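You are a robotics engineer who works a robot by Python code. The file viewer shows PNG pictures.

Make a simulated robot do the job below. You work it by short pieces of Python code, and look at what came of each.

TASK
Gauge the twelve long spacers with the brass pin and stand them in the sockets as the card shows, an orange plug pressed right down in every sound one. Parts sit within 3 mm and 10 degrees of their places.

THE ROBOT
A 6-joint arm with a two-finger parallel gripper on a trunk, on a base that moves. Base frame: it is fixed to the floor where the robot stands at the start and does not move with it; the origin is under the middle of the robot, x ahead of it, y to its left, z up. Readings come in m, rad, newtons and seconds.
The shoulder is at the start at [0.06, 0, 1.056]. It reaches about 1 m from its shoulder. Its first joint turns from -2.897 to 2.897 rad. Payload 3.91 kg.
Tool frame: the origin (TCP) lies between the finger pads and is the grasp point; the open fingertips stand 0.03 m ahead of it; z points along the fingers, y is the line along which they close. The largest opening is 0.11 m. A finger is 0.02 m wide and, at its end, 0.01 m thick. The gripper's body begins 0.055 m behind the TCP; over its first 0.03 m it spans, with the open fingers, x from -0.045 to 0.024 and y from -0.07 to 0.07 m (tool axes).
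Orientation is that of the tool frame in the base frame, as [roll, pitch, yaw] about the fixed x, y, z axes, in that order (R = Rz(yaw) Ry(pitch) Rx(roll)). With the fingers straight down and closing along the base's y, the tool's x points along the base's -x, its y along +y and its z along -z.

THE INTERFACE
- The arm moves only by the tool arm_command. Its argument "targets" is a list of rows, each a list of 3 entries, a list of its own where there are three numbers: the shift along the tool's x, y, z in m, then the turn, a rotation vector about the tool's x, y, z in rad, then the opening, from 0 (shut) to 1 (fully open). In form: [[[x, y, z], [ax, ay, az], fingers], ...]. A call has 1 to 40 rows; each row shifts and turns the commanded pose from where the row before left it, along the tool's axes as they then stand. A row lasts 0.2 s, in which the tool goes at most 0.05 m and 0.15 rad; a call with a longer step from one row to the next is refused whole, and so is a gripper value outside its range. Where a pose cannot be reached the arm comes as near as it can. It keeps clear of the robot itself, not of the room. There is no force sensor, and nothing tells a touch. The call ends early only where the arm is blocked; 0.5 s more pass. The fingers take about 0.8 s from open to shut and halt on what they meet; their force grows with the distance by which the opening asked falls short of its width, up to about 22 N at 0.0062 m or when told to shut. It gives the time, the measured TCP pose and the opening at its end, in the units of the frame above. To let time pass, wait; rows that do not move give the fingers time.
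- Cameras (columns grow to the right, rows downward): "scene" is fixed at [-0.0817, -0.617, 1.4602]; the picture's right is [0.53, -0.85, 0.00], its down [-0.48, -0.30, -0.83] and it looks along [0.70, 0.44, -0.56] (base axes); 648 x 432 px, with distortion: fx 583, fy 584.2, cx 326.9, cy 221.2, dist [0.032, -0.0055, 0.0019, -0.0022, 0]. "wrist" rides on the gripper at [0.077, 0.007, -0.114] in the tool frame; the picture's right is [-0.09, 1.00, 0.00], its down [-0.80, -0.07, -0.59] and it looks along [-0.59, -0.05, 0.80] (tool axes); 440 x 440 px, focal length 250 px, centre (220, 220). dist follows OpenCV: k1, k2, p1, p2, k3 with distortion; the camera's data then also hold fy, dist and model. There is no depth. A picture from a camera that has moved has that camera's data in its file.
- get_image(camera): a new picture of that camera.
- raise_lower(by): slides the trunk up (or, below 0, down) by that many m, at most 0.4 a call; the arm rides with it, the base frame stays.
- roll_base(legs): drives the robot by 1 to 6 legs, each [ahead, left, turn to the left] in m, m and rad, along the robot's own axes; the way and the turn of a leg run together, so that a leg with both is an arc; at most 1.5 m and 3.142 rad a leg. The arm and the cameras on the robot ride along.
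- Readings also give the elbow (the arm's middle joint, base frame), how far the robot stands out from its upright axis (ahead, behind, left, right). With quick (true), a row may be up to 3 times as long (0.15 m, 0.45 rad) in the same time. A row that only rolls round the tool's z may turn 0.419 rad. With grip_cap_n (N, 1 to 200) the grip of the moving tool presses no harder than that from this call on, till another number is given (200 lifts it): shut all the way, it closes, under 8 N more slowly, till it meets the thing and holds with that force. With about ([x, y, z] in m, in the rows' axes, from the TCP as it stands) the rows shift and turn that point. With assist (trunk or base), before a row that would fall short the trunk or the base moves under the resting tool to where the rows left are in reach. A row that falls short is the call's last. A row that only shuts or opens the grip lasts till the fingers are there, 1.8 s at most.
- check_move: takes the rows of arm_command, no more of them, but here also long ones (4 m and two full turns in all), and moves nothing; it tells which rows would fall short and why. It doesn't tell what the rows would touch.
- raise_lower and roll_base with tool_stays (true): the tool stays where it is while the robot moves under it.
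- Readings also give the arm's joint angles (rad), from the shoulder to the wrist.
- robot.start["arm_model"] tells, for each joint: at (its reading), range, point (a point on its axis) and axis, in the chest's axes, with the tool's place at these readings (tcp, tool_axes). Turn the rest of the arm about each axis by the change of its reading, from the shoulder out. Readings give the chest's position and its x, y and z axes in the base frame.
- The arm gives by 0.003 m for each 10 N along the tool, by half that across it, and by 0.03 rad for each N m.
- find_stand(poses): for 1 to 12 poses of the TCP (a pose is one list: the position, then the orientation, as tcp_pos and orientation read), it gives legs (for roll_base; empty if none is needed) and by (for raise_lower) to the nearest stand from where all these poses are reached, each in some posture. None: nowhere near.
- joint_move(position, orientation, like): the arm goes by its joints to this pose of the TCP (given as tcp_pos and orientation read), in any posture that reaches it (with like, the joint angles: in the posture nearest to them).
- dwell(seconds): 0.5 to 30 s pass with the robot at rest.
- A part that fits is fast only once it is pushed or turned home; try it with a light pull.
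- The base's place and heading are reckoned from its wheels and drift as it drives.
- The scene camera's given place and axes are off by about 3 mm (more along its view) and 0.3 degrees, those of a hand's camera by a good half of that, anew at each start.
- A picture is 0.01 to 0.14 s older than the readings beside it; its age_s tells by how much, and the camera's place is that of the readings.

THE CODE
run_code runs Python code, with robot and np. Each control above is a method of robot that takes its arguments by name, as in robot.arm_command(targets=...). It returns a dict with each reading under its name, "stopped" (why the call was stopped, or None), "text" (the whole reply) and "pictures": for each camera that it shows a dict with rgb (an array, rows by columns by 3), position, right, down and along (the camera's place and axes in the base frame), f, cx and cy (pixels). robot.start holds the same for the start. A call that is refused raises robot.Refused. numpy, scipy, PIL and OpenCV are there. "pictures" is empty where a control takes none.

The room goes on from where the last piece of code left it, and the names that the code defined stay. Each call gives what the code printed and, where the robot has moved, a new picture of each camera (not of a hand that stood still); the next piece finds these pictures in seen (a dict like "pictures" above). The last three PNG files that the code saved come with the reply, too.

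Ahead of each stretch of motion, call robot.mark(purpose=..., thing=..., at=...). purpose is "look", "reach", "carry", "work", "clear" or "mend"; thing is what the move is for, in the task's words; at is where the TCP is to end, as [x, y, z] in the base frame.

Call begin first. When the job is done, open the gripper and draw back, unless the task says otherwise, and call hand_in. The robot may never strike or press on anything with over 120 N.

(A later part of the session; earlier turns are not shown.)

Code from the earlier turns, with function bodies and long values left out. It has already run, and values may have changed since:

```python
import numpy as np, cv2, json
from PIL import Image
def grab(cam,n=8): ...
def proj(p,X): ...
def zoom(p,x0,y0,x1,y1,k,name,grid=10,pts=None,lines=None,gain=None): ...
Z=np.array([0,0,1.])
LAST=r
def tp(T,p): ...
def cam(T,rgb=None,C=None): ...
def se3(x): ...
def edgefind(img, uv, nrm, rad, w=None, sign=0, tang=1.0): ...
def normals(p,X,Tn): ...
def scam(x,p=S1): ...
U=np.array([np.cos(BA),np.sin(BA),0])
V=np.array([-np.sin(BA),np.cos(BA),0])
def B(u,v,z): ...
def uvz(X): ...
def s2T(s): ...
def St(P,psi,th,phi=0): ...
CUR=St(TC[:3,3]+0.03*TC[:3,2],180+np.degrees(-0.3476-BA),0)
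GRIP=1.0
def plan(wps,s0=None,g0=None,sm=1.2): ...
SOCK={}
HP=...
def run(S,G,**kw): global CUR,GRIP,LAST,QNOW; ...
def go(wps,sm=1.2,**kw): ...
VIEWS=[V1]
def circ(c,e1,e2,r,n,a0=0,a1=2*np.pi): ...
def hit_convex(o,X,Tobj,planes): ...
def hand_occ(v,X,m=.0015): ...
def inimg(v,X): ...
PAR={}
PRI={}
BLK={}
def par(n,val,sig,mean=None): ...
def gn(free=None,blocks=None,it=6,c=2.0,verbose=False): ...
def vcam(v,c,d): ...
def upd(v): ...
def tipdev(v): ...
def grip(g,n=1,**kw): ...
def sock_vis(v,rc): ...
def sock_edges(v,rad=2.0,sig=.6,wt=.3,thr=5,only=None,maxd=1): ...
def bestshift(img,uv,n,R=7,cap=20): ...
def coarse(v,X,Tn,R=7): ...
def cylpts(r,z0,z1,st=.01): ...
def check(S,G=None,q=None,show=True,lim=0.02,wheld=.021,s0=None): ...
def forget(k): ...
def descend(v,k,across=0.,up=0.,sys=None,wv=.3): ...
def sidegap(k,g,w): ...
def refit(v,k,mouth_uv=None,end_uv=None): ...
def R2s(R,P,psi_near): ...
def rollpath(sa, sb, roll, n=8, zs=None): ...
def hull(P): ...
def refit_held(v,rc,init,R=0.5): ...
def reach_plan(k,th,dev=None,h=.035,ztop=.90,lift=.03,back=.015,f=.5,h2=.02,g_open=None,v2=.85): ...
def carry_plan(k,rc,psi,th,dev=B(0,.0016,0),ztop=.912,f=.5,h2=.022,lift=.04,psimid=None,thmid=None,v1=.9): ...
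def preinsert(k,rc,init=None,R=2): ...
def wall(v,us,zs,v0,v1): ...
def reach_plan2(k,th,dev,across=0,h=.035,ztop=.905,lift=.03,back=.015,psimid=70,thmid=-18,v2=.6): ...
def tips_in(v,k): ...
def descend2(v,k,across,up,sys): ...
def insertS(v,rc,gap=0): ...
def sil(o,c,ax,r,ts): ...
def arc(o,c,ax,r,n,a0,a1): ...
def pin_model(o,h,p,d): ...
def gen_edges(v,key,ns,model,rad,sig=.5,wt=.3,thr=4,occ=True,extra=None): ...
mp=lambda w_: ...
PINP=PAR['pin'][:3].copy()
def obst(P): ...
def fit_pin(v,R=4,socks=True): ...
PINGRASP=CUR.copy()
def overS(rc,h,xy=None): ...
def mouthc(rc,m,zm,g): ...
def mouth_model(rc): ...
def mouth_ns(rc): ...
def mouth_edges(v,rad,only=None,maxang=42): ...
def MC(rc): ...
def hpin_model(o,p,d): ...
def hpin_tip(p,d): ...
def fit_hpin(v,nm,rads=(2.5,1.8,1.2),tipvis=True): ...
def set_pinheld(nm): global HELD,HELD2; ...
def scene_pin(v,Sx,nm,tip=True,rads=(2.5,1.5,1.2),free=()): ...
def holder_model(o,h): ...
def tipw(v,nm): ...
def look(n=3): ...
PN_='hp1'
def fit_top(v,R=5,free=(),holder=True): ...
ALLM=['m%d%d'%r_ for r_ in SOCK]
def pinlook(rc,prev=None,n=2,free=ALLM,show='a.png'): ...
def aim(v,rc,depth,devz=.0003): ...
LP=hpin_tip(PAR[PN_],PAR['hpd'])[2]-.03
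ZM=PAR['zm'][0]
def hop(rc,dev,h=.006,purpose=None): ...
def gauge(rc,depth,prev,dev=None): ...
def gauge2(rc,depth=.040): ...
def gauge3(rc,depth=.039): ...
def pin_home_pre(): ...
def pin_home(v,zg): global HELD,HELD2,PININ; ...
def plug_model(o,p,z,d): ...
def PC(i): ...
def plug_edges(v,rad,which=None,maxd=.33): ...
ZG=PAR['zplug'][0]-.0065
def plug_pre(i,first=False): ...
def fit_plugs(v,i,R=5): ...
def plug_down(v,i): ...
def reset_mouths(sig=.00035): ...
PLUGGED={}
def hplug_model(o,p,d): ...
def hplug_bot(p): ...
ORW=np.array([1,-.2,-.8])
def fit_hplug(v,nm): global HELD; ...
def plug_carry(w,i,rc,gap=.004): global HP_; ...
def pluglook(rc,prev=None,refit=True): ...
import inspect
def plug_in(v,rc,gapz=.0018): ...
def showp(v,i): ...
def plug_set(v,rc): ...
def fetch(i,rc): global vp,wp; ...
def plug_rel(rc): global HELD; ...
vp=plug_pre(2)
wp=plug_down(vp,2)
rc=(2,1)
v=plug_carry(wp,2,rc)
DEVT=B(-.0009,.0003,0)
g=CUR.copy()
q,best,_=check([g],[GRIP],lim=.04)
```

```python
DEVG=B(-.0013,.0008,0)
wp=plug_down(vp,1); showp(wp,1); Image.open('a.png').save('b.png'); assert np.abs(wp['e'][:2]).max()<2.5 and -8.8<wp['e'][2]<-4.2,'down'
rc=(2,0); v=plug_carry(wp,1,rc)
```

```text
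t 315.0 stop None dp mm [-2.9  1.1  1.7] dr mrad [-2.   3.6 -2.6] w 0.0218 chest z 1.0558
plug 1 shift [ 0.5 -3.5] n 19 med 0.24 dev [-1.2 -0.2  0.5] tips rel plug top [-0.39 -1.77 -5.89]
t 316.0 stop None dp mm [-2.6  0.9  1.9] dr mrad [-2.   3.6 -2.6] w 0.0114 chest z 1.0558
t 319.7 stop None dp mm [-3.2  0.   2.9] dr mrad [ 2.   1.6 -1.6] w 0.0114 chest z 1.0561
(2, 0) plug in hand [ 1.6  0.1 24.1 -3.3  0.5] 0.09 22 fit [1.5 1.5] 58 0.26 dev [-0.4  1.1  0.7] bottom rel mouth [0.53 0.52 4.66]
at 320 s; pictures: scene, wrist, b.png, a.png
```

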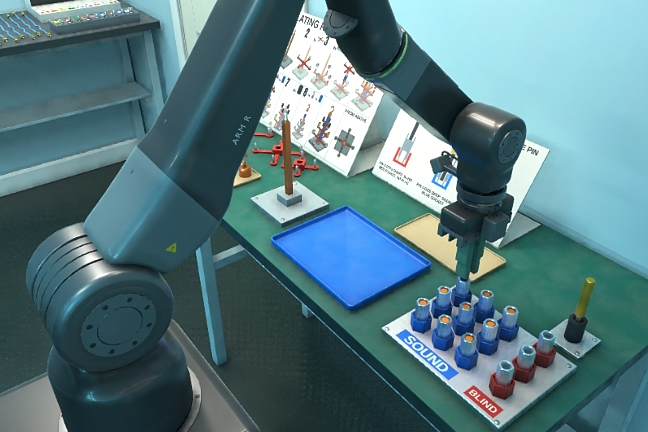

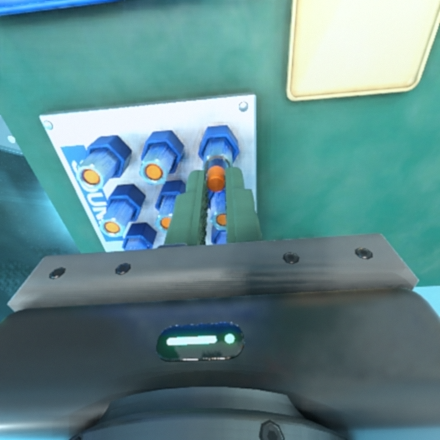

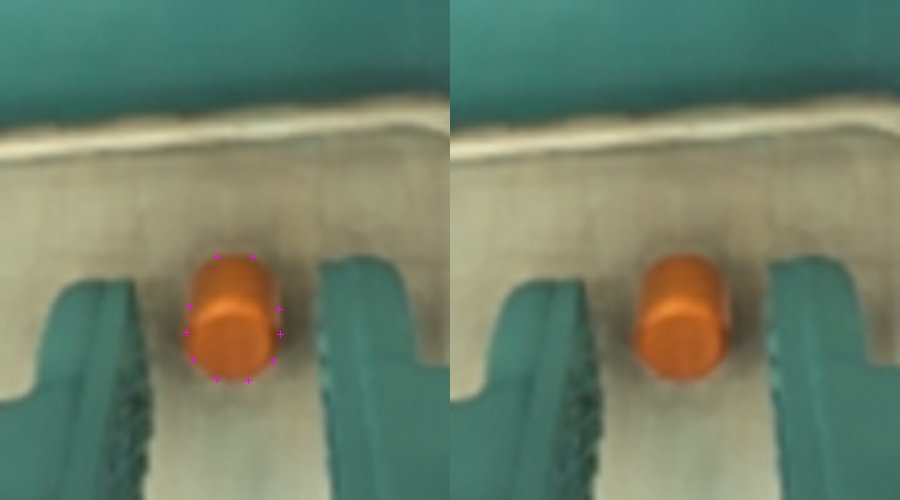

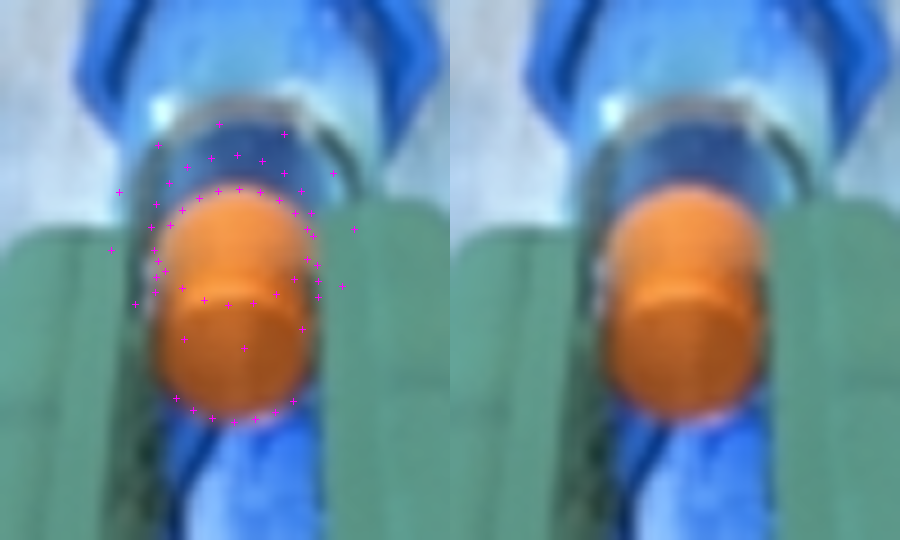

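```python
def ovl(v,name='a.png',box=(70,115,260,260),k=5):
    P=[]
    for rc_ in SOCK:
        r_=sock_vis(v,rc_); P.append(proj(v,r_[1][r_[0]]))
        X,Tn=mouth_model(rc_)(None,*[PAR[n] for n in mouth_ns(rc_)]); kk=inimg(v,X)&~hand_occ(v,X); P.append(proj(v,X[kk]))
    return zoom(v,*box,k,name,pts=np.vstack([p for p in P if len(p)]))
ovl(v)
print(PAR[v['id']], {rc_:np.round(PAR[mouth_ns(rc_)[0]]*1e3,2) for rc_ in SOCK}, [ (k,) for k in BLK if v['id'] in k])
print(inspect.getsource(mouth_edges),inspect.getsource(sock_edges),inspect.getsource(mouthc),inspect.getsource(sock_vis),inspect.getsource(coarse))
```

```text
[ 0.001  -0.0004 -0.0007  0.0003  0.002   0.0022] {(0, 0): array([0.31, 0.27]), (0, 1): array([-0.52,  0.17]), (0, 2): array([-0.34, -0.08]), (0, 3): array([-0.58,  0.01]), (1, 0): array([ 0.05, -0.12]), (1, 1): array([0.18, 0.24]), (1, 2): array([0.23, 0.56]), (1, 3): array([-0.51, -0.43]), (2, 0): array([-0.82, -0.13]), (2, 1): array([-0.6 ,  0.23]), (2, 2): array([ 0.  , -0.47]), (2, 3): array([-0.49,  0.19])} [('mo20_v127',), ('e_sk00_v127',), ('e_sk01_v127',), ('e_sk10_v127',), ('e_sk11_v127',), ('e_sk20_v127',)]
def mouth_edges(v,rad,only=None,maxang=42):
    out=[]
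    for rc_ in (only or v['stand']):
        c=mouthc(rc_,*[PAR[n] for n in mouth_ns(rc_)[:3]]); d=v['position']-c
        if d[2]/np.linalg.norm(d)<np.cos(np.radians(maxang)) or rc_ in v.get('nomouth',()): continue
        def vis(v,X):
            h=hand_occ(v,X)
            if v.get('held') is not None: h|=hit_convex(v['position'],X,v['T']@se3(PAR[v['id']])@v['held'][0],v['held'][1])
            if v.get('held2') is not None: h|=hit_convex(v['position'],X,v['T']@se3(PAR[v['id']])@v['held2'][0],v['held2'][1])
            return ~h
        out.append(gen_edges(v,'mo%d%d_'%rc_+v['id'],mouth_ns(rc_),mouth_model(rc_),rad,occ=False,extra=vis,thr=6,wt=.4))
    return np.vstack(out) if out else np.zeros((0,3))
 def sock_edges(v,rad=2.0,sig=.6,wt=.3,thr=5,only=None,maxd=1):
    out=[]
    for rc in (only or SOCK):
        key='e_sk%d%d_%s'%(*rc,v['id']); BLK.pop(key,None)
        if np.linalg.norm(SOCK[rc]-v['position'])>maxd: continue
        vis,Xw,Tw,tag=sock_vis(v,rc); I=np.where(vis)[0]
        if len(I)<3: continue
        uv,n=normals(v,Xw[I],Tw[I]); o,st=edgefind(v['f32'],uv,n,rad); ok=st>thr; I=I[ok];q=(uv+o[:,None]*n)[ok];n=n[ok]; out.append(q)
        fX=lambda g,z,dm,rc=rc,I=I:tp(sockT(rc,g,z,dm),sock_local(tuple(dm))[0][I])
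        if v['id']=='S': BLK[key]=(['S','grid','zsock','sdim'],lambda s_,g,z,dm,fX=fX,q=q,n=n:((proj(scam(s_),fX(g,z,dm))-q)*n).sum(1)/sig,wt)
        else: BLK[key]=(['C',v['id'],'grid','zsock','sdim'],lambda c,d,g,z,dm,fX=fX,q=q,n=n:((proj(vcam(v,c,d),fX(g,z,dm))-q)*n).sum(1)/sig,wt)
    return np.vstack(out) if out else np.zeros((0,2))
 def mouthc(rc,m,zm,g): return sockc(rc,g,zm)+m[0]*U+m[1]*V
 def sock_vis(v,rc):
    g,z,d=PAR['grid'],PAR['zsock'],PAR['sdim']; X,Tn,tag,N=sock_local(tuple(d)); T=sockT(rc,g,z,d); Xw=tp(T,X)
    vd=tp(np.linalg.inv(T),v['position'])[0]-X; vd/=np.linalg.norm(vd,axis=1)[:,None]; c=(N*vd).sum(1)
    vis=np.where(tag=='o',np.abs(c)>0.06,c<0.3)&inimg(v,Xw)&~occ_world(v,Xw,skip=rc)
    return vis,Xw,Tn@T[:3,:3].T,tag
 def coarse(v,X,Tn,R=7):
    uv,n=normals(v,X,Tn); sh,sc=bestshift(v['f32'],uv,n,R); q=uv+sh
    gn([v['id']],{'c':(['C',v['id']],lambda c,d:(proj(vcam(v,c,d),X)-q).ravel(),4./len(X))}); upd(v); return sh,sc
at 320 s; pictures: a.png
```

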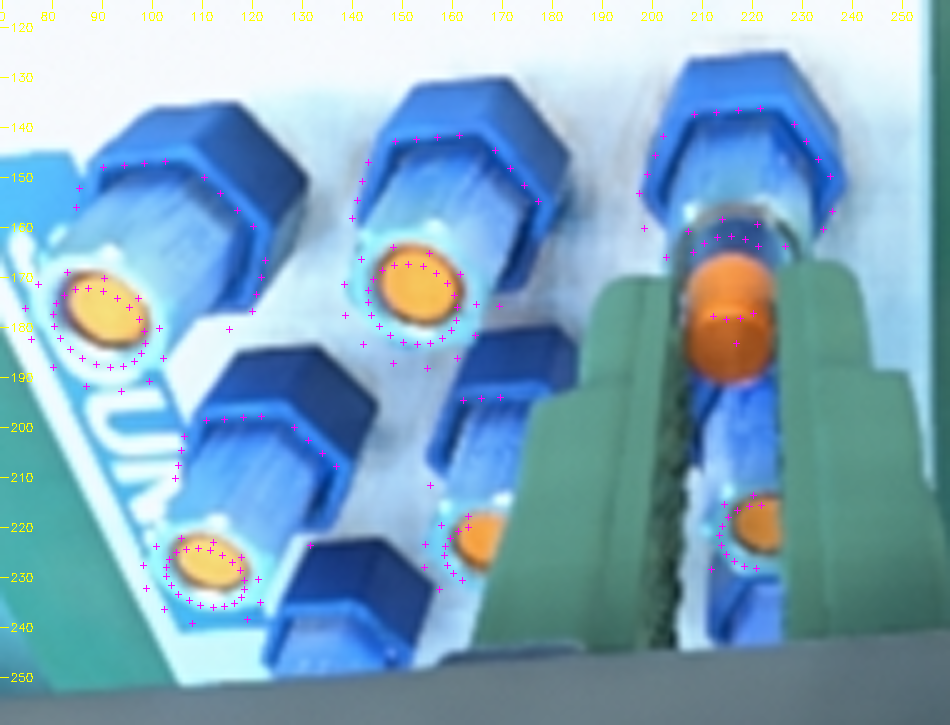

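```python
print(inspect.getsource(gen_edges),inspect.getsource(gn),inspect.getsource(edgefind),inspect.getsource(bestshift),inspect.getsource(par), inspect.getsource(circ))
print(type(VIEWS), len(VIEWS), list(VIEWS)[-30:] if isinstance(VIEWS,dict) else '')
print(PAR['zm'],PAR[mouth_ns((0,0))[3]],mouth_ns((0,0)))
```

```text
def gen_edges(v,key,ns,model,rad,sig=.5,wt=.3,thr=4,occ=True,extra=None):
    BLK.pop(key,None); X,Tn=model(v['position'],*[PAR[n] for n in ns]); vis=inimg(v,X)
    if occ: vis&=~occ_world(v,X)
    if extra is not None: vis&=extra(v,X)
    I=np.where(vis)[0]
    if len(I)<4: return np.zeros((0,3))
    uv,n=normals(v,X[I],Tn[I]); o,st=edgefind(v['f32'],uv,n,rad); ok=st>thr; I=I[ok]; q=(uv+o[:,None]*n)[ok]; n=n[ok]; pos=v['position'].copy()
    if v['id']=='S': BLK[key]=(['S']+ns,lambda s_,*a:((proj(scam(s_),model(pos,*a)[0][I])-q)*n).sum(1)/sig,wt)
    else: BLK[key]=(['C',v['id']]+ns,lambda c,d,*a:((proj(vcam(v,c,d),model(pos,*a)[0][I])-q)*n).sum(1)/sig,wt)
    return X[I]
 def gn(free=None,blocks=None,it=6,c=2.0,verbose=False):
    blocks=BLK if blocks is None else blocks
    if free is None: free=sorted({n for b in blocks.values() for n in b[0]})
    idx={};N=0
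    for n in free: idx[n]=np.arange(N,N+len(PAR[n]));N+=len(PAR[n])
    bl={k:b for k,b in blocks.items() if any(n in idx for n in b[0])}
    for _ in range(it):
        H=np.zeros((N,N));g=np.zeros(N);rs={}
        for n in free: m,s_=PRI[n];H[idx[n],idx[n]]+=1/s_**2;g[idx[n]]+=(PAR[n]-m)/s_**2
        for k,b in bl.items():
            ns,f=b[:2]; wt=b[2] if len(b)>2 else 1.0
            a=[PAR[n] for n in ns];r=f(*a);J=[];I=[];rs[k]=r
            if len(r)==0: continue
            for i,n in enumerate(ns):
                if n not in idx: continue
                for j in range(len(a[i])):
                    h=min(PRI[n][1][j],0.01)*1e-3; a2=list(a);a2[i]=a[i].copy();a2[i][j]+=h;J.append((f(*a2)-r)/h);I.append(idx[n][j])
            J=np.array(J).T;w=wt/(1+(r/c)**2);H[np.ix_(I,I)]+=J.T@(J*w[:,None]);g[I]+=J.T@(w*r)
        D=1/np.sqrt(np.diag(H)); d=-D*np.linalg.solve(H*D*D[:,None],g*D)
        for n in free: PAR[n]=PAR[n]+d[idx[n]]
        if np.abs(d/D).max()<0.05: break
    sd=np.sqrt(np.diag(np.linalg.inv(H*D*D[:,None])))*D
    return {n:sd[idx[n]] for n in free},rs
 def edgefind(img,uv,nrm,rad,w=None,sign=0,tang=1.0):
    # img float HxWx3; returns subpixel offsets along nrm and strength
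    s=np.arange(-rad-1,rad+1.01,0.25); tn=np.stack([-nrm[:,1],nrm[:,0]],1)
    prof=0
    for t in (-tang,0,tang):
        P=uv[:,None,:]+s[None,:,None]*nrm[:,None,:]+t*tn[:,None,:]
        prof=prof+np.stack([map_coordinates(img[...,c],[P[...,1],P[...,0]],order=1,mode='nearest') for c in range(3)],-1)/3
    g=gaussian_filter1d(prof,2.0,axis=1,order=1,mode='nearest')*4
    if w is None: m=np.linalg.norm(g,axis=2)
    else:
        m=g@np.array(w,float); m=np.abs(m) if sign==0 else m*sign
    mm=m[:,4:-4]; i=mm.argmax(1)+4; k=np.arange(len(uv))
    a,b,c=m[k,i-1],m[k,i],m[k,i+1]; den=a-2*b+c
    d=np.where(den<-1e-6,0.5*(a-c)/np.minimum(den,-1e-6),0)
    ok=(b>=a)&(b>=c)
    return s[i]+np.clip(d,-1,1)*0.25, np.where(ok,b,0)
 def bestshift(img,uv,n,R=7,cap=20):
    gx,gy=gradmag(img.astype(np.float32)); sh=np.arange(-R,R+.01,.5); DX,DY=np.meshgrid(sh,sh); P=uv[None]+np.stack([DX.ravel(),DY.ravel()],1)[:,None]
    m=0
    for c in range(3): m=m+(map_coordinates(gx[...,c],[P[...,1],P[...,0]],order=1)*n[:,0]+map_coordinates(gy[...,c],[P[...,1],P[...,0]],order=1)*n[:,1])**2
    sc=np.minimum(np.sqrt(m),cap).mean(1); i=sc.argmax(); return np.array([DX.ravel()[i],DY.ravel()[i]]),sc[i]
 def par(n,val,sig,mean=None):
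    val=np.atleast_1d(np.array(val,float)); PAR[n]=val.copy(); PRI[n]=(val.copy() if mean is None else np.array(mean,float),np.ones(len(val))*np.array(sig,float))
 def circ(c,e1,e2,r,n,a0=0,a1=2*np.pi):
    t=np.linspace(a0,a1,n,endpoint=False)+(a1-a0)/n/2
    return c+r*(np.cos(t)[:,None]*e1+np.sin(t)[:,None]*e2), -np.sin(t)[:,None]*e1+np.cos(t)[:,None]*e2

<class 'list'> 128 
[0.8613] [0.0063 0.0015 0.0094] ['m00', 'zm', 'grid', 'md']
at 320 s; pictures: none, as the robot has not moved
```

```python
vbad=v
for k in [k for k in BLK if k.endswith('_'+v['id'])]: BLK.pop(k)
gn(list(ALLM),it=4)
par('ptop',[.0058,.0003],[.001,.002])
def ptop_model(rc):
    def f(o,m,zm,g,pt): return circ(mouthc(rc,m,zm,g)-pt[1]*Z,U,V,pt[0],16)
    return f
def heldvis(v,X):
    h=hand_occ(v,X)
    for k in ('held','held2'):
        if v.get(k) is not None: h|=hit_convex(v['position'],X,v['T']@se3(PAR[v['id']])@v[k][0],v[k][1])
    return ~h
def ptop_edges(v,rad,rcs,sig=.5,wt=.3):
    out=[]
    for rc_ in rcs:
        key='pt%d%d_'%rc_+v['id']; BLK.pop(key,None); ns=mouth_ns(rc_)[:3]+['ptop']; model=ptop_model(rc_)
        X,Tn=model(None,*[PAR[n] for n in ns]); I=np.where(inimg(v,X)&heldvis(v,X))[0]
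        if len(I)<6: continue
        uv,n=normals(v,X[I],Tn[I]); o,st=edgefind(v['f32'],uv,n,rad,w=ORW); ok=st>8; I=I[ok]; q=(uv+o[:,None]*n)[ok]; n=n[ok]
        BLK[key]=(['C',v['id']]+ns,lambda c,d,*a,model=model,I=I,q=q,n=n:((proj(vcam(v,c,d),model(None,*a)[0][I])-q)*n).sum(1)/sig,wt); out.append(X[I])
    return np.vstack(out) if out else np.zeros((0,3))
cal=[y for y in VIEWS[:-1] if 'nomouth' in y and any(k.startswith('mo') and k.endswith('_'+y['id']) for k in BLK) and 'im' in y and y['e'][2]>0 and len(y['nomouth'])>0]
print([(y['id'],len(y['nomouth'])) for y in cal])
for rad in (2.5,1.5):
    for y in cal: ptop_edges(y,rad,y['nomouth'])
    sd,rs=gn(['ptop'],it=4); print(PAR['ptop'],sd)
print({k:round(float(np.median(np.abs(r))*.5),2) for k,r in rs.items() if len(r)})
y=cal[-1]; X=np.vstack([ptop_model(r_)(None,*[PAR[n] for n in mouth_ns(r_)[:3]+['ptop']])[0] for r_ in y['nomouth']])
zoom(y,40,80,250,250,5,'a.png',pts=proj(y,X))
```

```text
[('v92', 1), ('v97', 2), ('v102', 3), ('v107', 4), ('v112', 5), ('v117', 6), ('v122', 7)]
[0.0057 0.0026] {'ptop': array([0.    , 0.0001])}
[0.0058 0.0026] {'ptop': array([0.    , 0.0001])}
{'pt02_v92': 0.4, 'pt02_v97': 0.17, 'pt01_v97': 0.25, 'pt01_v102': 0.65, 'pt02_v107': 0.16, 'pt01_v107': 0.27, 'pt12_v107': 0.13, 'pt00_v107': 0.39, 'pt02_v112': 0.11, 'pt01_v112': 0.24, 'pt12_v112': 0.2, 'pt00_v112': 0.18, 'pt11_v112': 0.32, 'pt01_v117': 0.22, 'pt00_v117': 0.25, 'pt11_v117': 0.16, 'pt02_v122': 0.26, 'pt01_v122': 0.23, 'pt12_v122': 0.28, 'pt00_v122': 0.29, 'pt11_v122': 0.3, 'pt22_v122': 0.17, 'pt10_v122': 0.32}
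at 320 s; pictures: a.png
```

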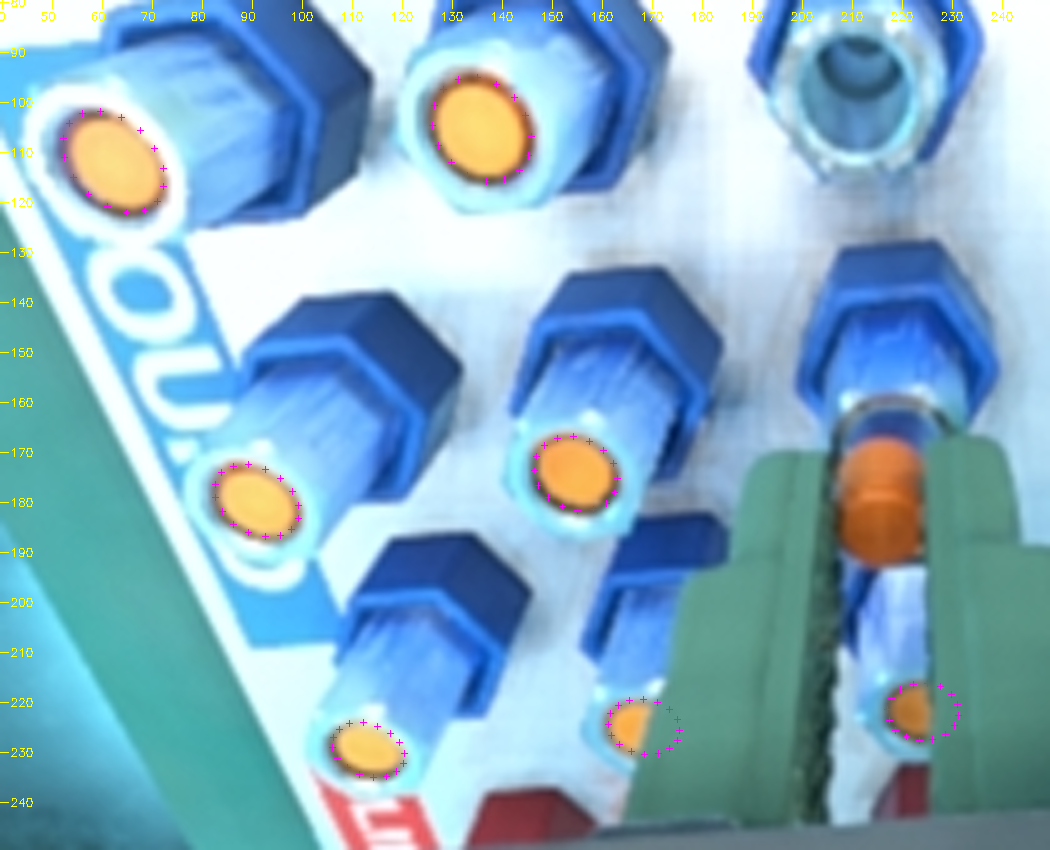

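```python
def coarse_or(v,X,Tn,R=7):
    uv,n=normals(v,X,Tn); im=(v['f32']@np.array(ORW,np.float32))[...,None].repeat(3,2); sh,sc=bestshift(im,uv,n,R,cap=60); q=uv+sh
    gn([v['id']],{'c':(['C',v['id']],lambda c,d:(proj(vcam(v,c,d),X)-q).ravel(),4./len(X))}); upd(v); return sh,sc
def fit_top2(v,tops,free=(),R=7,holder=False):
    Xs=[];Ts=[]
    for r_ in tops:
        X,Tn=ptop_model(r_)(None,*[PAR[n] for n in mouth_ns(r_)[:3]+['ptop']]); k=inimg(v,X)&heldvis(v,X); Xs.append(X[k]);Ts.append(Tn[k])
    if sum(map(len,Xs))<12: return fit_top(v,free=free,holder=holder)
    sh=coarse_or(v,np.vstack(Xs),np.vstack(Ts),R)
    ptop_edges(v,2,tops); gn([v['id']],it=4); upd(v)
    for i,rad in enumerate((1.6,1.4,1.2)):
        mouth_edges(v,rad); sock_edges(v,rad); ptop_edges(v,rad,tops)
        if holder: gen_edges(v,'ho_'+v['id'],['hold'],holder_model,rad)
        sd,rs=gn([v['id']]+(list(free) if i else []),it=4); upd(v)
    e=np.concatenate([r for k,r in rs.items() if k.endswith('_'+v['id']) and k[:2] in('mo','e_','pt')]); return sh[0],len(e),np.median(np.abs(e))*.55,sd[v['id']]
PAR[v['id']]=PRI[v['id']][0].copy(); upd(v)
r_=fit_top2(v,v['nomouth'],free=ALLM)
v['e']=uvz(tp(v['T']@se3(PAR[v['id']]),hplug_bot(PAR[HP_]))[0]-MC(rc))*1e3
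print(r_,np.round(uvz(tipdev(v))*1e3,1),v['e'], PAR['m20'])
ovl(v)
```

```text
(array([ 2.5, -2. ]), 128, np.float64(0.24636931112406005), array([0.0003, 0.0002, 0.0004, 0.0031, 0.0032, 0.0021])) [-1.9 -1.2  0.6] [-0.9165 -1.7459  4.5286] [-0.0008 -0.0001]
at 320 s; pictures: a.png
```

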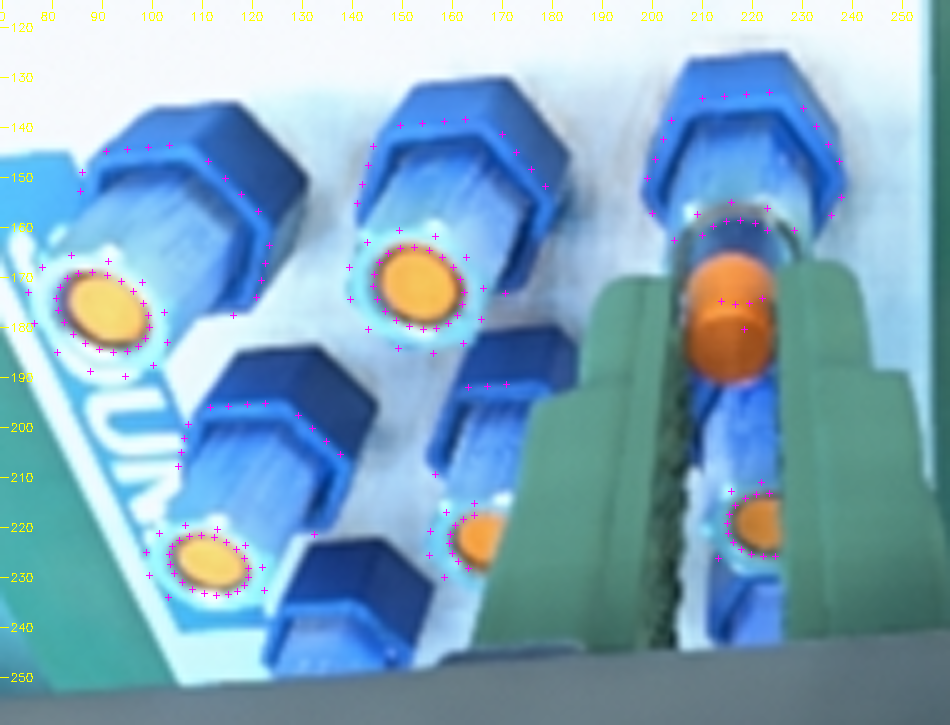

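```python
def plug_in(v,rc,gapz=.0018):
    e=v['e']*1e-3; e[:2]+=.3*(uvz(DEVT)[:2]-uvz(tipdev(v))[:2]); s1=CUR.copy(); s1[:3]-=e[0]*U+e[1]*V; s1[2]-=max(0,e[2]-.001)*.6
    s2=s1.copy(); s2[2]=PAR['zm'][0]+gapz-.5*tipdev(v)[2]
    go([(s1,.08),(s2,.1)],sm=.8); w=look(2); tops=tuple(k for k in PLUGGED if PLUGGED[k]=='proud'); w['nomouth']=tops+(rc,)
    PAR[w['id']]=PAR[v['id']].copy(); upd(w); r_=fit_top2(w,tops)
    w['e']=uvz(tp(w['T']@se3(PAR[w['id']]),hplug_bot(PAR[HP_]))[0]-MC(rc))*1e3
    print(rc,'fit',r_[0],r_[1],'%.2f'%r_[2],'dev',np.round(uvz(tipdev(w))*1e3,1),'bottom rel mouth',w['e'].round(2)); return w
x=plug_set(v,rc)
```

```text
t 320.8 stop None dp mm [-2.6 -1.   1.3] dr mrad [ 2.   3.6 -1.6] w 0.0114 chest z 1.0561
(2, 0) fit [-1.  1.] 91 0.24 dev [-0.7 -0.5  0.9] bottom rel mouth [ 0.91  0.24 -6.24]
rim rows 13 13
t 321.6 stop None dp mm [-2.5 -0.6  1.7] dr mrad [ 2.   3.6 -1.6] w 0.0222 chest z 1.0561
at 322 s; pictures: scene, wrist, a.png
```

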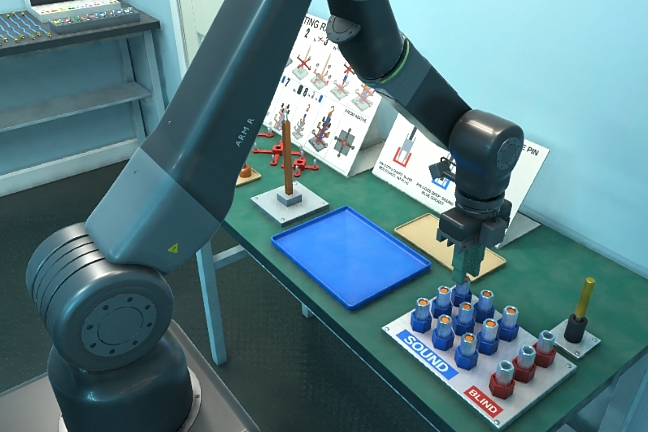

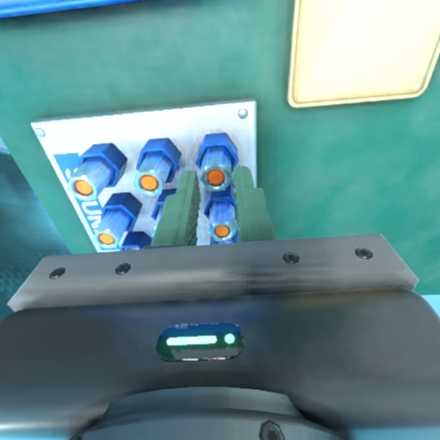

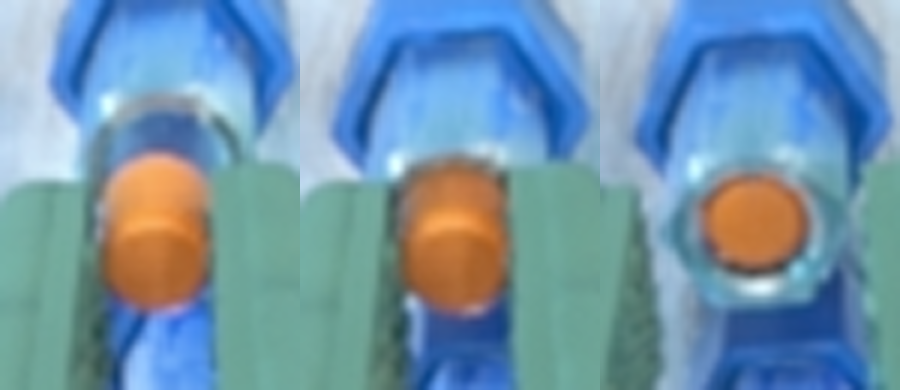

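```python
print(PINP,uvz(PINP),PINGRASP,PAR['pin'],PRI['pin'],PAR['pind'],PAR['hold'],PAR[PN_],PN_,PAR['hpd'],LP)
print([k for k in BLK if 'pin' in BLK[k][0]])
y=[q for q in VIEWS if q['id']=='v97'][0]
X,Tn=pin_model(y['position'],PAR['hold'],PAR['pin'],PAR['pind'])
zoom(y,320,170,440,300,7,'a.png',pts=proj(y,X))
sc=grab('scene',4)
zoom(sc,550,265,610,365,9,'b.png',pts=proj(scam(PAR['S']),pin_model(scam(PAR['S'])['position'],PAR['hold'],PAR['pin'],PAR['pind'])[0]))
```

```text
[ 0.6696 -0.5832  0.9195] [ 0.8284 -0.3198  0.9195] [ 0.6703 -0.5836  0.8766 90.      0.      0.    ] [ 0.6696 -0.5832  0.9195 -0.0007  0.0053] (array([ 0.6694, -0.5829,  0.9196,  0.    ,  0.    ]), array([0.004, 0.004, 0.004, 0.05 , 0.05 ])) [0.0065 0.0663 0.0035] [ 0.6697 -0.5835  0.8428  0.0126  0.0073] [ 0.0008  0.     -0.0139 -0.0013 -0.0027] hp1 [0.0065 0.066  0.0035 0.0475] 0.06962301506053635
['pin_v4', 'pin_v5', 'pin_v6', 'pin_v10', 'pin_v11', 'pin_v14', 'pin_v15', 'pin_v18', 'pin_v19', 'pin_v22', 'pin_v23', 'pin_v26', 'pin_v27', 'pin_v30', 'pin_v31', 'pin_v43', 'pin_v48', 'pin_v49', 'pin_S', 'pin_v55', 'pin_v56', 'pin_v57']
at 322 s; pictures: a.png, b.png
```

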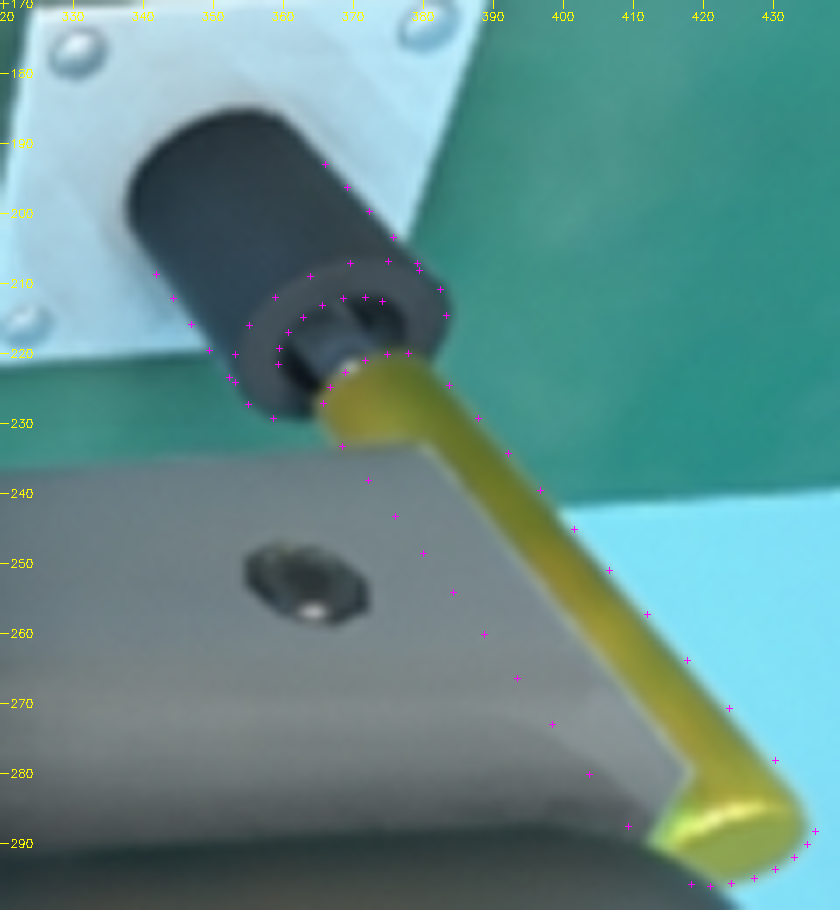

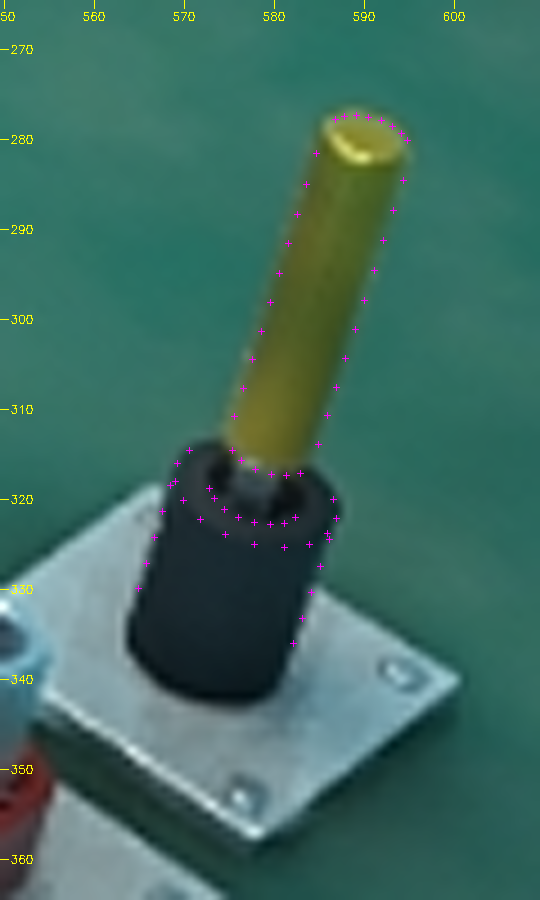

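```python
for k in [k for k in BLK if 'pin' in BLK[k][0]]: BLK.pop(k)
PRI['pin']=(PAR['pin'].copy(),np.array([.0007,.0007,.0002,.008,.008]))
for vid in ('v97',):
    y=[q for q in VIEWS if q['id']==vid][0]; gen_edges(y,'pin_'+vid,['hold','pin','pind'],pin_model,1.8)
gn(['pin'],it=4); print(PAR['pin'],uvz(PAR['pin'][:3]-PINP)*1e3)
g=St(np.r_[PAR['pin'][:2],.8762]-B(-.0005,.0003,0),90,0); pre=g.copy(); pre[2]=.932
a=CUR.copy(); a[2]+=.02; b=a+(pre-a)*.15; b[2]=.91; c=a+(pre-a)*.7; c[2]=.95; d=pre.copy(); d[2]+=.014
S,G=plan([(a,.45),(b,.7),(c,.8),(d,.6),(pre,.25)],sm=1.0); q,best,_=check(S[1:],G[1:],lim=.03)
assert min(best.values())>.007
robot.mark(purpose="reach",thing="brass pin",at=[float(x) for x in s2T(g)[:3,3]])
run(S,G); vp=look(3); vp['nomouth']=tuple(PLUGGED); fit_pin(vp)
zoom(vp,170,100,270,230,7,'a.png',pts=proj(vp,pin_model(vp['position'],PAR['hold'],PAR['pin'],PAR['pind'])[0]))
```

```text
[ 0.6694 -0.5829  0.9195  0.0008  0.0024] [-0.3067  0.2825 -0.0359]
rows 9 ikerr 0.0000 lim 0.79 minq6 0.83 maxdq 0.09 q [ 0.26  0.96  0.    0.99 -0.    1.2   1.31] {'fing/pin': (13, 8), 'fing/stand': (25, 0)}
t 323.9 stop None dp mm [ 0.  -1.9 -0.4] dr mrad [ 2.   7.6 -0.6] w 0.0222 chest z 1.0562
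pin: shift [-1.5 -1. ] med px 0.30 tip dev [ 1.59 -0.02  1.05] rot [5.5 0.1 2.7] pin mid in tool [ 0.25 -1.88 68.59]
at 324 s; pictures: scene, wrist, a.png
```

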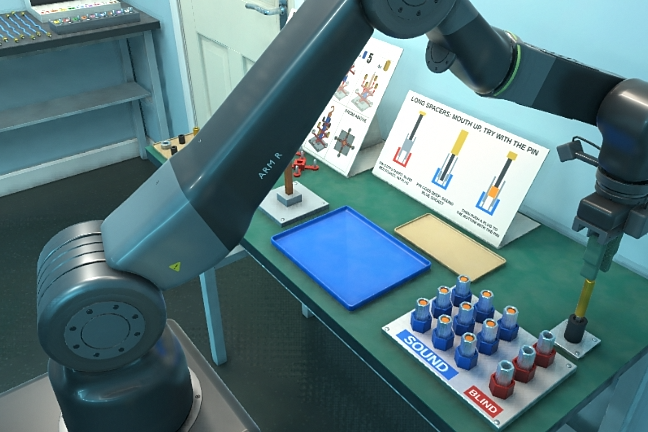

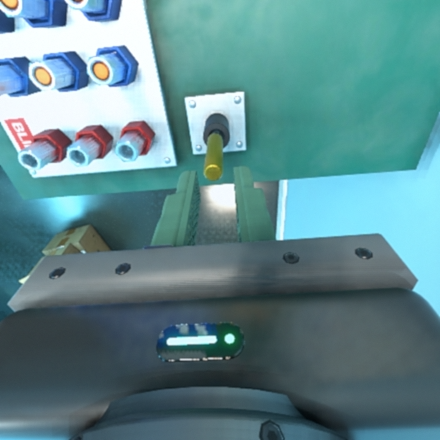

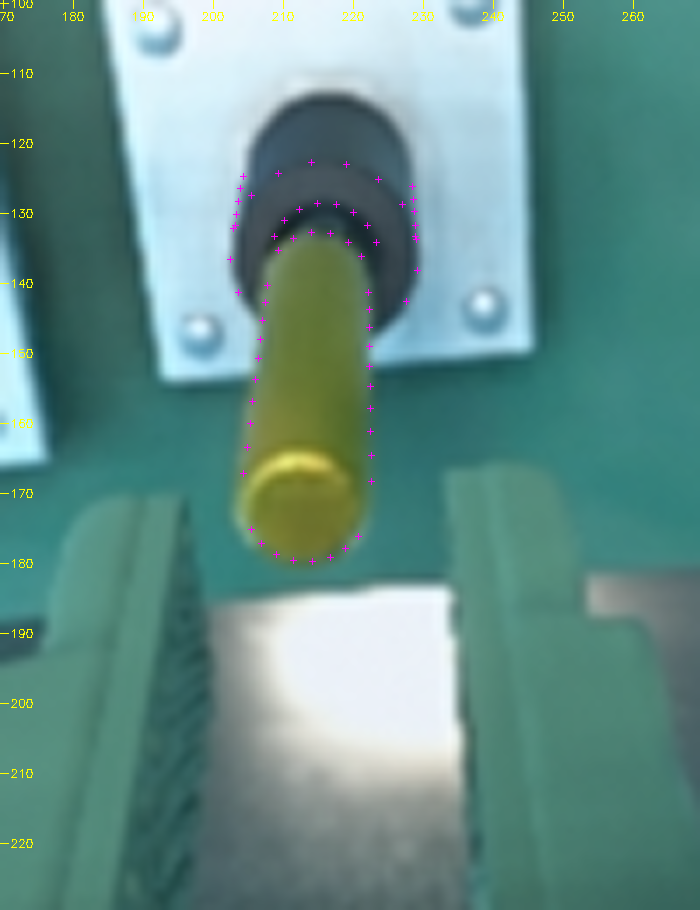

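```python
sc=grab('scene',6); zoom(sc,365,85,555,250,5,'b.png',grid=0)
T=vp['T']@se3(PAR[vp['id']]); p=PAR['pin']; m=tp(np.linalg.inv(T),p[:3]-np.r_[p[3:],1]*.025)[0]
d=T[:3,:3]@np.r_[m[:2],0]; print(uvz(d)*1e3)
g=CUR.copy(); g[:2]+=d[:2]*.7; g[2]=.876; m1=g.copy(); m1[2]=.921
go([(m1,.15),(g,.3)],sm=.9); wp=look(3); PAR[wp['id']]=PAR[vp['id']].copy(); upd(wp); fit_pin(wp)
zoom(wp,160,110,280,260,6,'a.png',pts=proj(wp,pin_model(wp['position'],PAR['hold'],PAR['pin'],PAR['pind'])[0]))
```

```text
[-1.8757  0.2545  0.0104]
t 325.5 stop None dp mm [-0.1 -0.4  2.8] dr mrad [1.  4.6 0.4] w 0.0222 chest z 1.0562
pin: shift [2. 0.] med px 0.29 tip dev [ 0.11 -0.49 -0.62] rot [4.5 1.1 0.9] pin mid in tool [ 0.57  0.61 10.91]
at 325 s; pictures: scene, wrist, b.png, a.png
```

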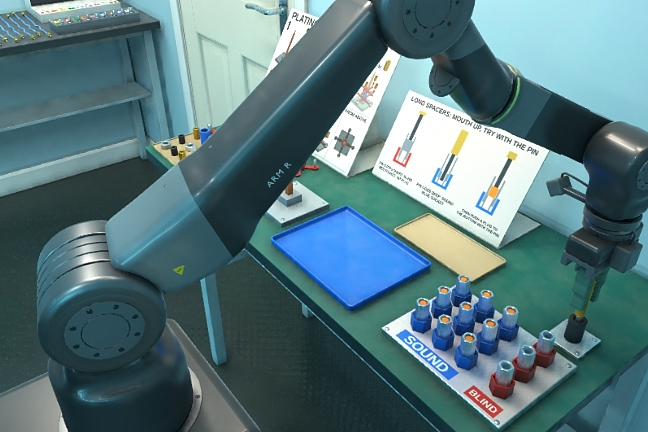

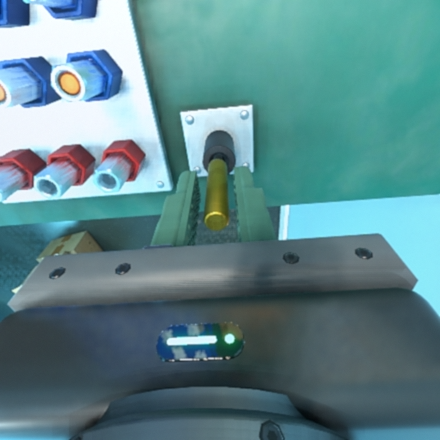

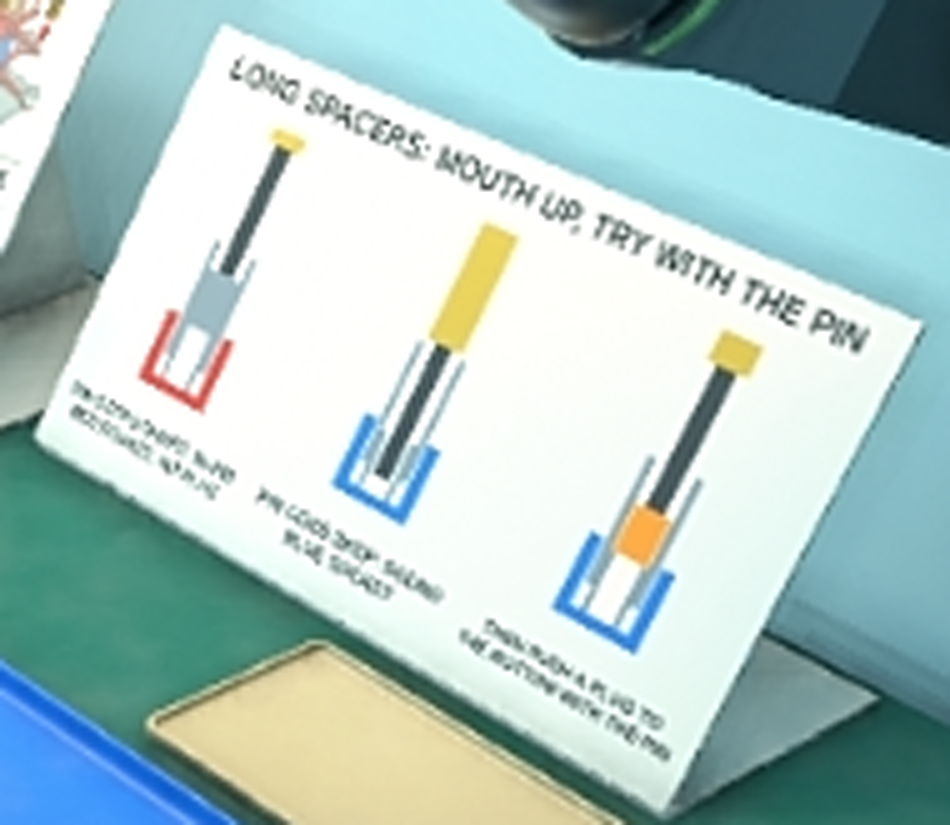

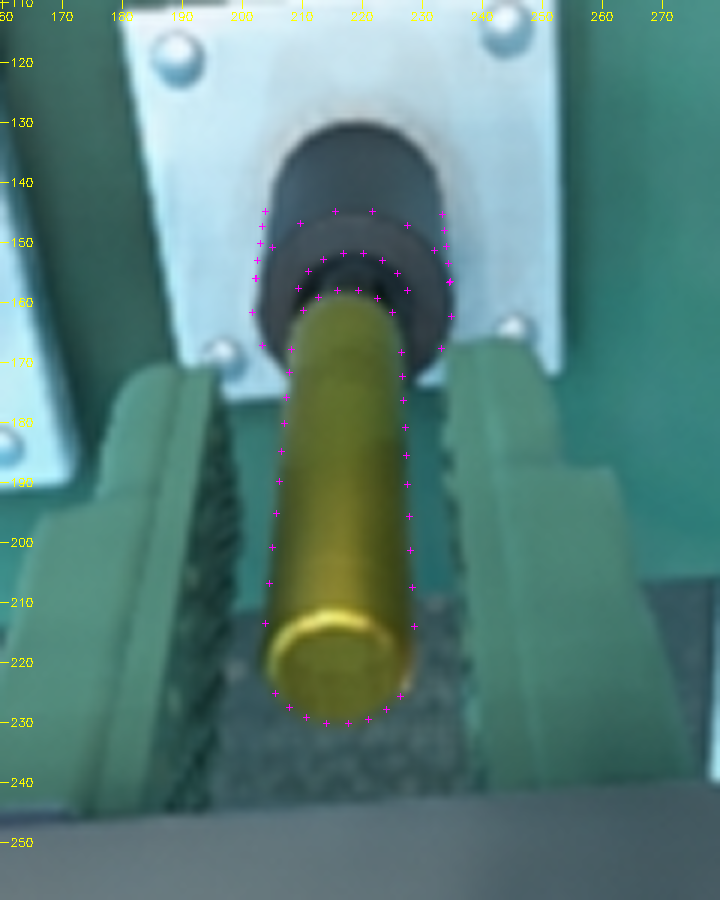

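```python
T=wp['T']@se3(PAR[wp['id']]); top=tp(np.linalg.inv(T),PAR['pin'][:3])[0]; print(top*1e3)
grip(0.0); assert .012<LAST['width']<.0145; PINGRASP=CUR.copy(); PININ=False
PN_='hp2'; par('hp2',[top[0],0,top[2],0,0],[.001,.0004,.0007,.015,.01]); set_pinheld('hp2')
LP=hpin_tip(PAR[PN_],PAR['hpd'])[2]-.03; print(LP)
HP['held']=np.vstack([cylpts(.0065,top[2],top[2]+.066,.004),cylpts(.0035,top[2]+.066,top[2]+.1135,.004)])
rc=(2,2); DEVT=B(-.0008,.0002,0)
tip=hpin_tip(PAR[PN_],PAR['hpd']); off=s2T(CUR)[:3,:3]@np.r_[tip[:2],0]
pre=St(np.r_[MC(rc)[:2],ZM+.006+LP]-off-DEVT,90,0); a=CUR.copy(); a[2]+=.052; b=a+(pre-a)*.1; b[2]=ZM+.02+LP; c=a+(pre-a)*.85; c[2]=ZM+.02+LP
S,G=plan([(a,.3),(b,.4),(c,.6),(pre,.22)],sm=.9); q,best,_=check(S[4:-1],G[4:-1],wheld=.013); print(np.round([uvz(s[:3])-[0,0,LP] for s in S],4))
assert min(best.values())>.008
robot.mark(purpose="work",thing="press an orange plug right down with the brass pin",at=[float(x) for x in s2T(overS(rc,-.015))[:3,3]])
run(S,G)
def pinlook2(rc,prev=None,n=2,free=ALLM,pressing=False):
    v=look(n); tops=tuple(k for k in PLUGGED if PLUGGED[k]=='proud' and not(pressing and k==rc)); v['nomouth']=tops
    if prev is not None: PAR[v['id']]=PAR[prev['id']].copy(); upd(v)
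    r_=fit_top2(v,tops,free=free); e=uvz(tipw(v,PN_)-MC(rc))*1e3
    print(rc,'fit',r_[0],r_[1],'%.2f'%r_[2],'dev',np.round(uvz(tipdev(v))*1e3,1),'tip rel mouth',np.round(e,2))
    v['e']=e; return v
v=pinlook2(rc,n=3); P=fit_hpin(v,'hp2'); set_pinheld('hp2'); LP=hpin_tip(PAR[PN_],PAR['hpd'])[2]-.03; print(PAR['hp2']*1e3,LP)
v['e']=uvz(tipw(v,PN_)-MC(rc))*1e3; print(v['e'])
zoom(v,185,115,250,240,7,'a.png',pts=P); ovl(v,'b.png',(80,20,260,200),5)
```

```text
[  0.6618   0.4983 -14.0906]
t 326.2 stop None dp mm [ 0.1 -0.4  3. ] dr mrad [1.  4.6 0.4] w 0.0134 chest z 1.0562
0.06938975078311815
rows 6 ikerr 0.0000 lim 0.81 minq6 1.03 maxdq 0.10 q [ 0.19  0.76  0.    1.34 -0.    1.03  1.38] {'held/stand': (8, 5)}
[[ 0.8273 -0.3196  0.8123]
 [ 0.8273 -0.3196  0.8263]
 [ 0.8273 -0.3196  0.8403]
 [ 0.8272 -0.3196  0.8544]
 [ 0.8233 -0.3166  0.87  ]
 [ 0.8125 -0.3082  0.8811]
 [ 0.7908 -0.2913  0.8813]
 [ 0.7688 -0.2743  0.8813]
 [ 0.7564 -0.2646  0.8771]
 [ 0.7505 -0.26    0.8701]
 [ 0.7481 -0.2581  0.8673]]
t 328.7 stop None dp mm [-2.5 -0.4  0.1] dr mrad [ 2.   6.6 -2.6] w 0.0134 chest z 1.0562
(2, 2) fit [ 3. -1.] 250 0.24 dev [-2.5 -0.4 -0.4] tip rel mouth [-1.8  -0.72  5.58]
[  0.3288  -0.0225 -13.9277 -10.8322   3.6544] 0.069545147038983
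[-1.416  -2.2797  5.4248]
at 329 s; pictures: scene, wrist, a.png, b.png
```

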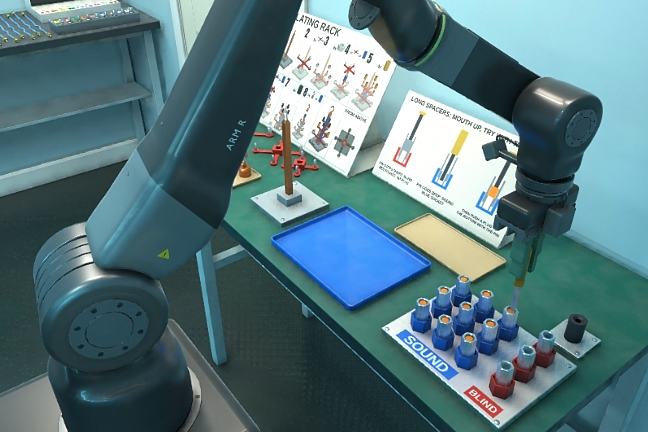

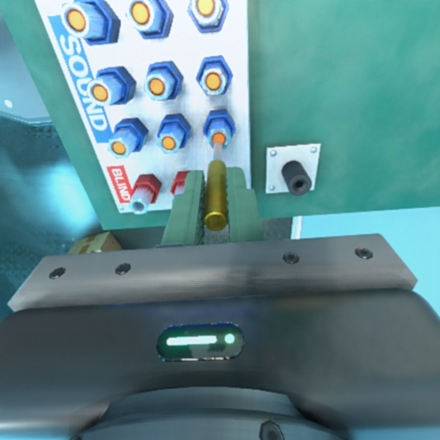

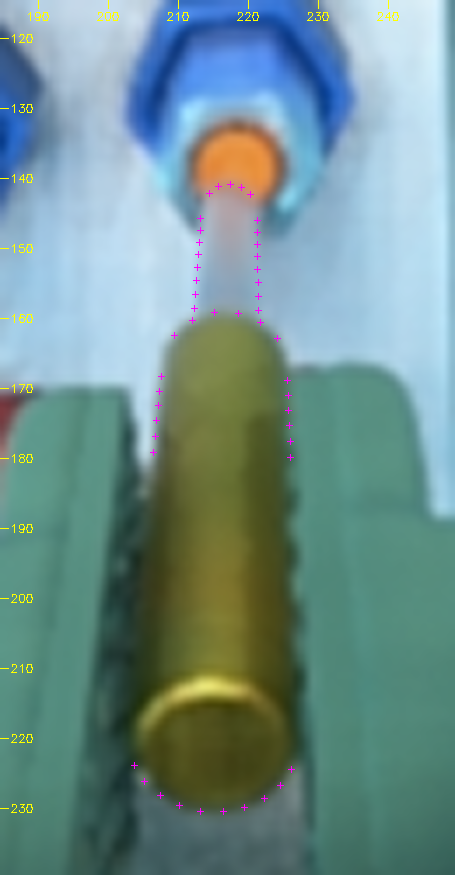

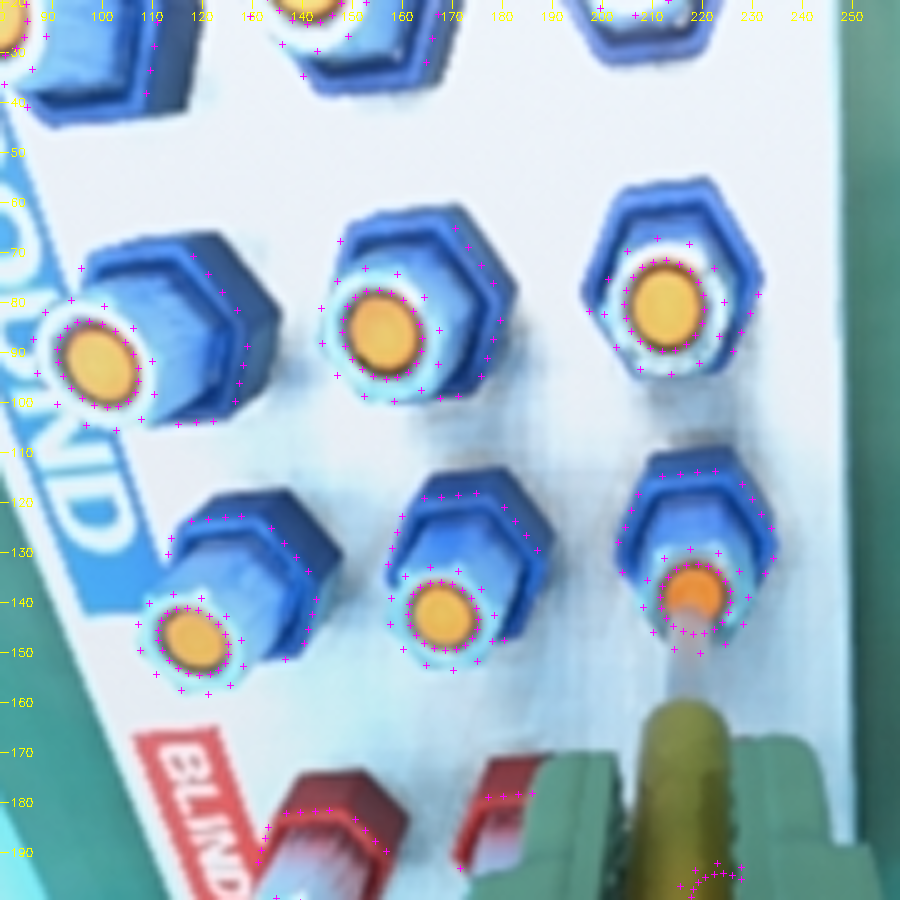

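```python
PRESS={}
def pshow(ys,rc,name='a.png'):
    Image.fromarray(np.hstack([zoom(y,195,120,240,240,6,None,grid=0,pts=proj(cam(np.eye(4)),hpin_model(cam(np.eye(4))['position'],PAR[PN_],PAR['hpd'])[0][12:28])) for y in ys])).save(name)
def slip(w):
    nm='tmp_hp'; par(nm,PAR[PN_],[.0004,.0002,.004,.01,.003]); fit_hpin(w,nm,tipvis=False); BLK.pop('hp_'+w['id']); d=(PAR[nm]-PAR[PN_])*1e3; return d
v['e'][:2]+=.3*(uvz(DEVT)[:2]-uvz(tipdev(v))[:2])*1e3
s1,s2=aim(v,rc,.015,devz=0); go([(s1,.08),(s2,.09)],sm=.8)
w=pinlook2(rc,v,n=3,pressing=True); print('slip',slip(w).round(2)); pshow([v,w],rc)
```

```text
t 330.4 stop None dp mm [-1.9  0.4  4.5] dr mrad [ 1.   8.6 -0.6] w 0.0134 chest z 1.0561
(2, 2) fit [1. 1.] 274 0.24 dev [-1.5  0.9  4. ] tip rel mouth [  0.29   1.18 -11.04]
slip [-0.07 -0.03  0.12 -3.09 -2.05]
at 330 s; pictures: scene, wrist, a.png
```

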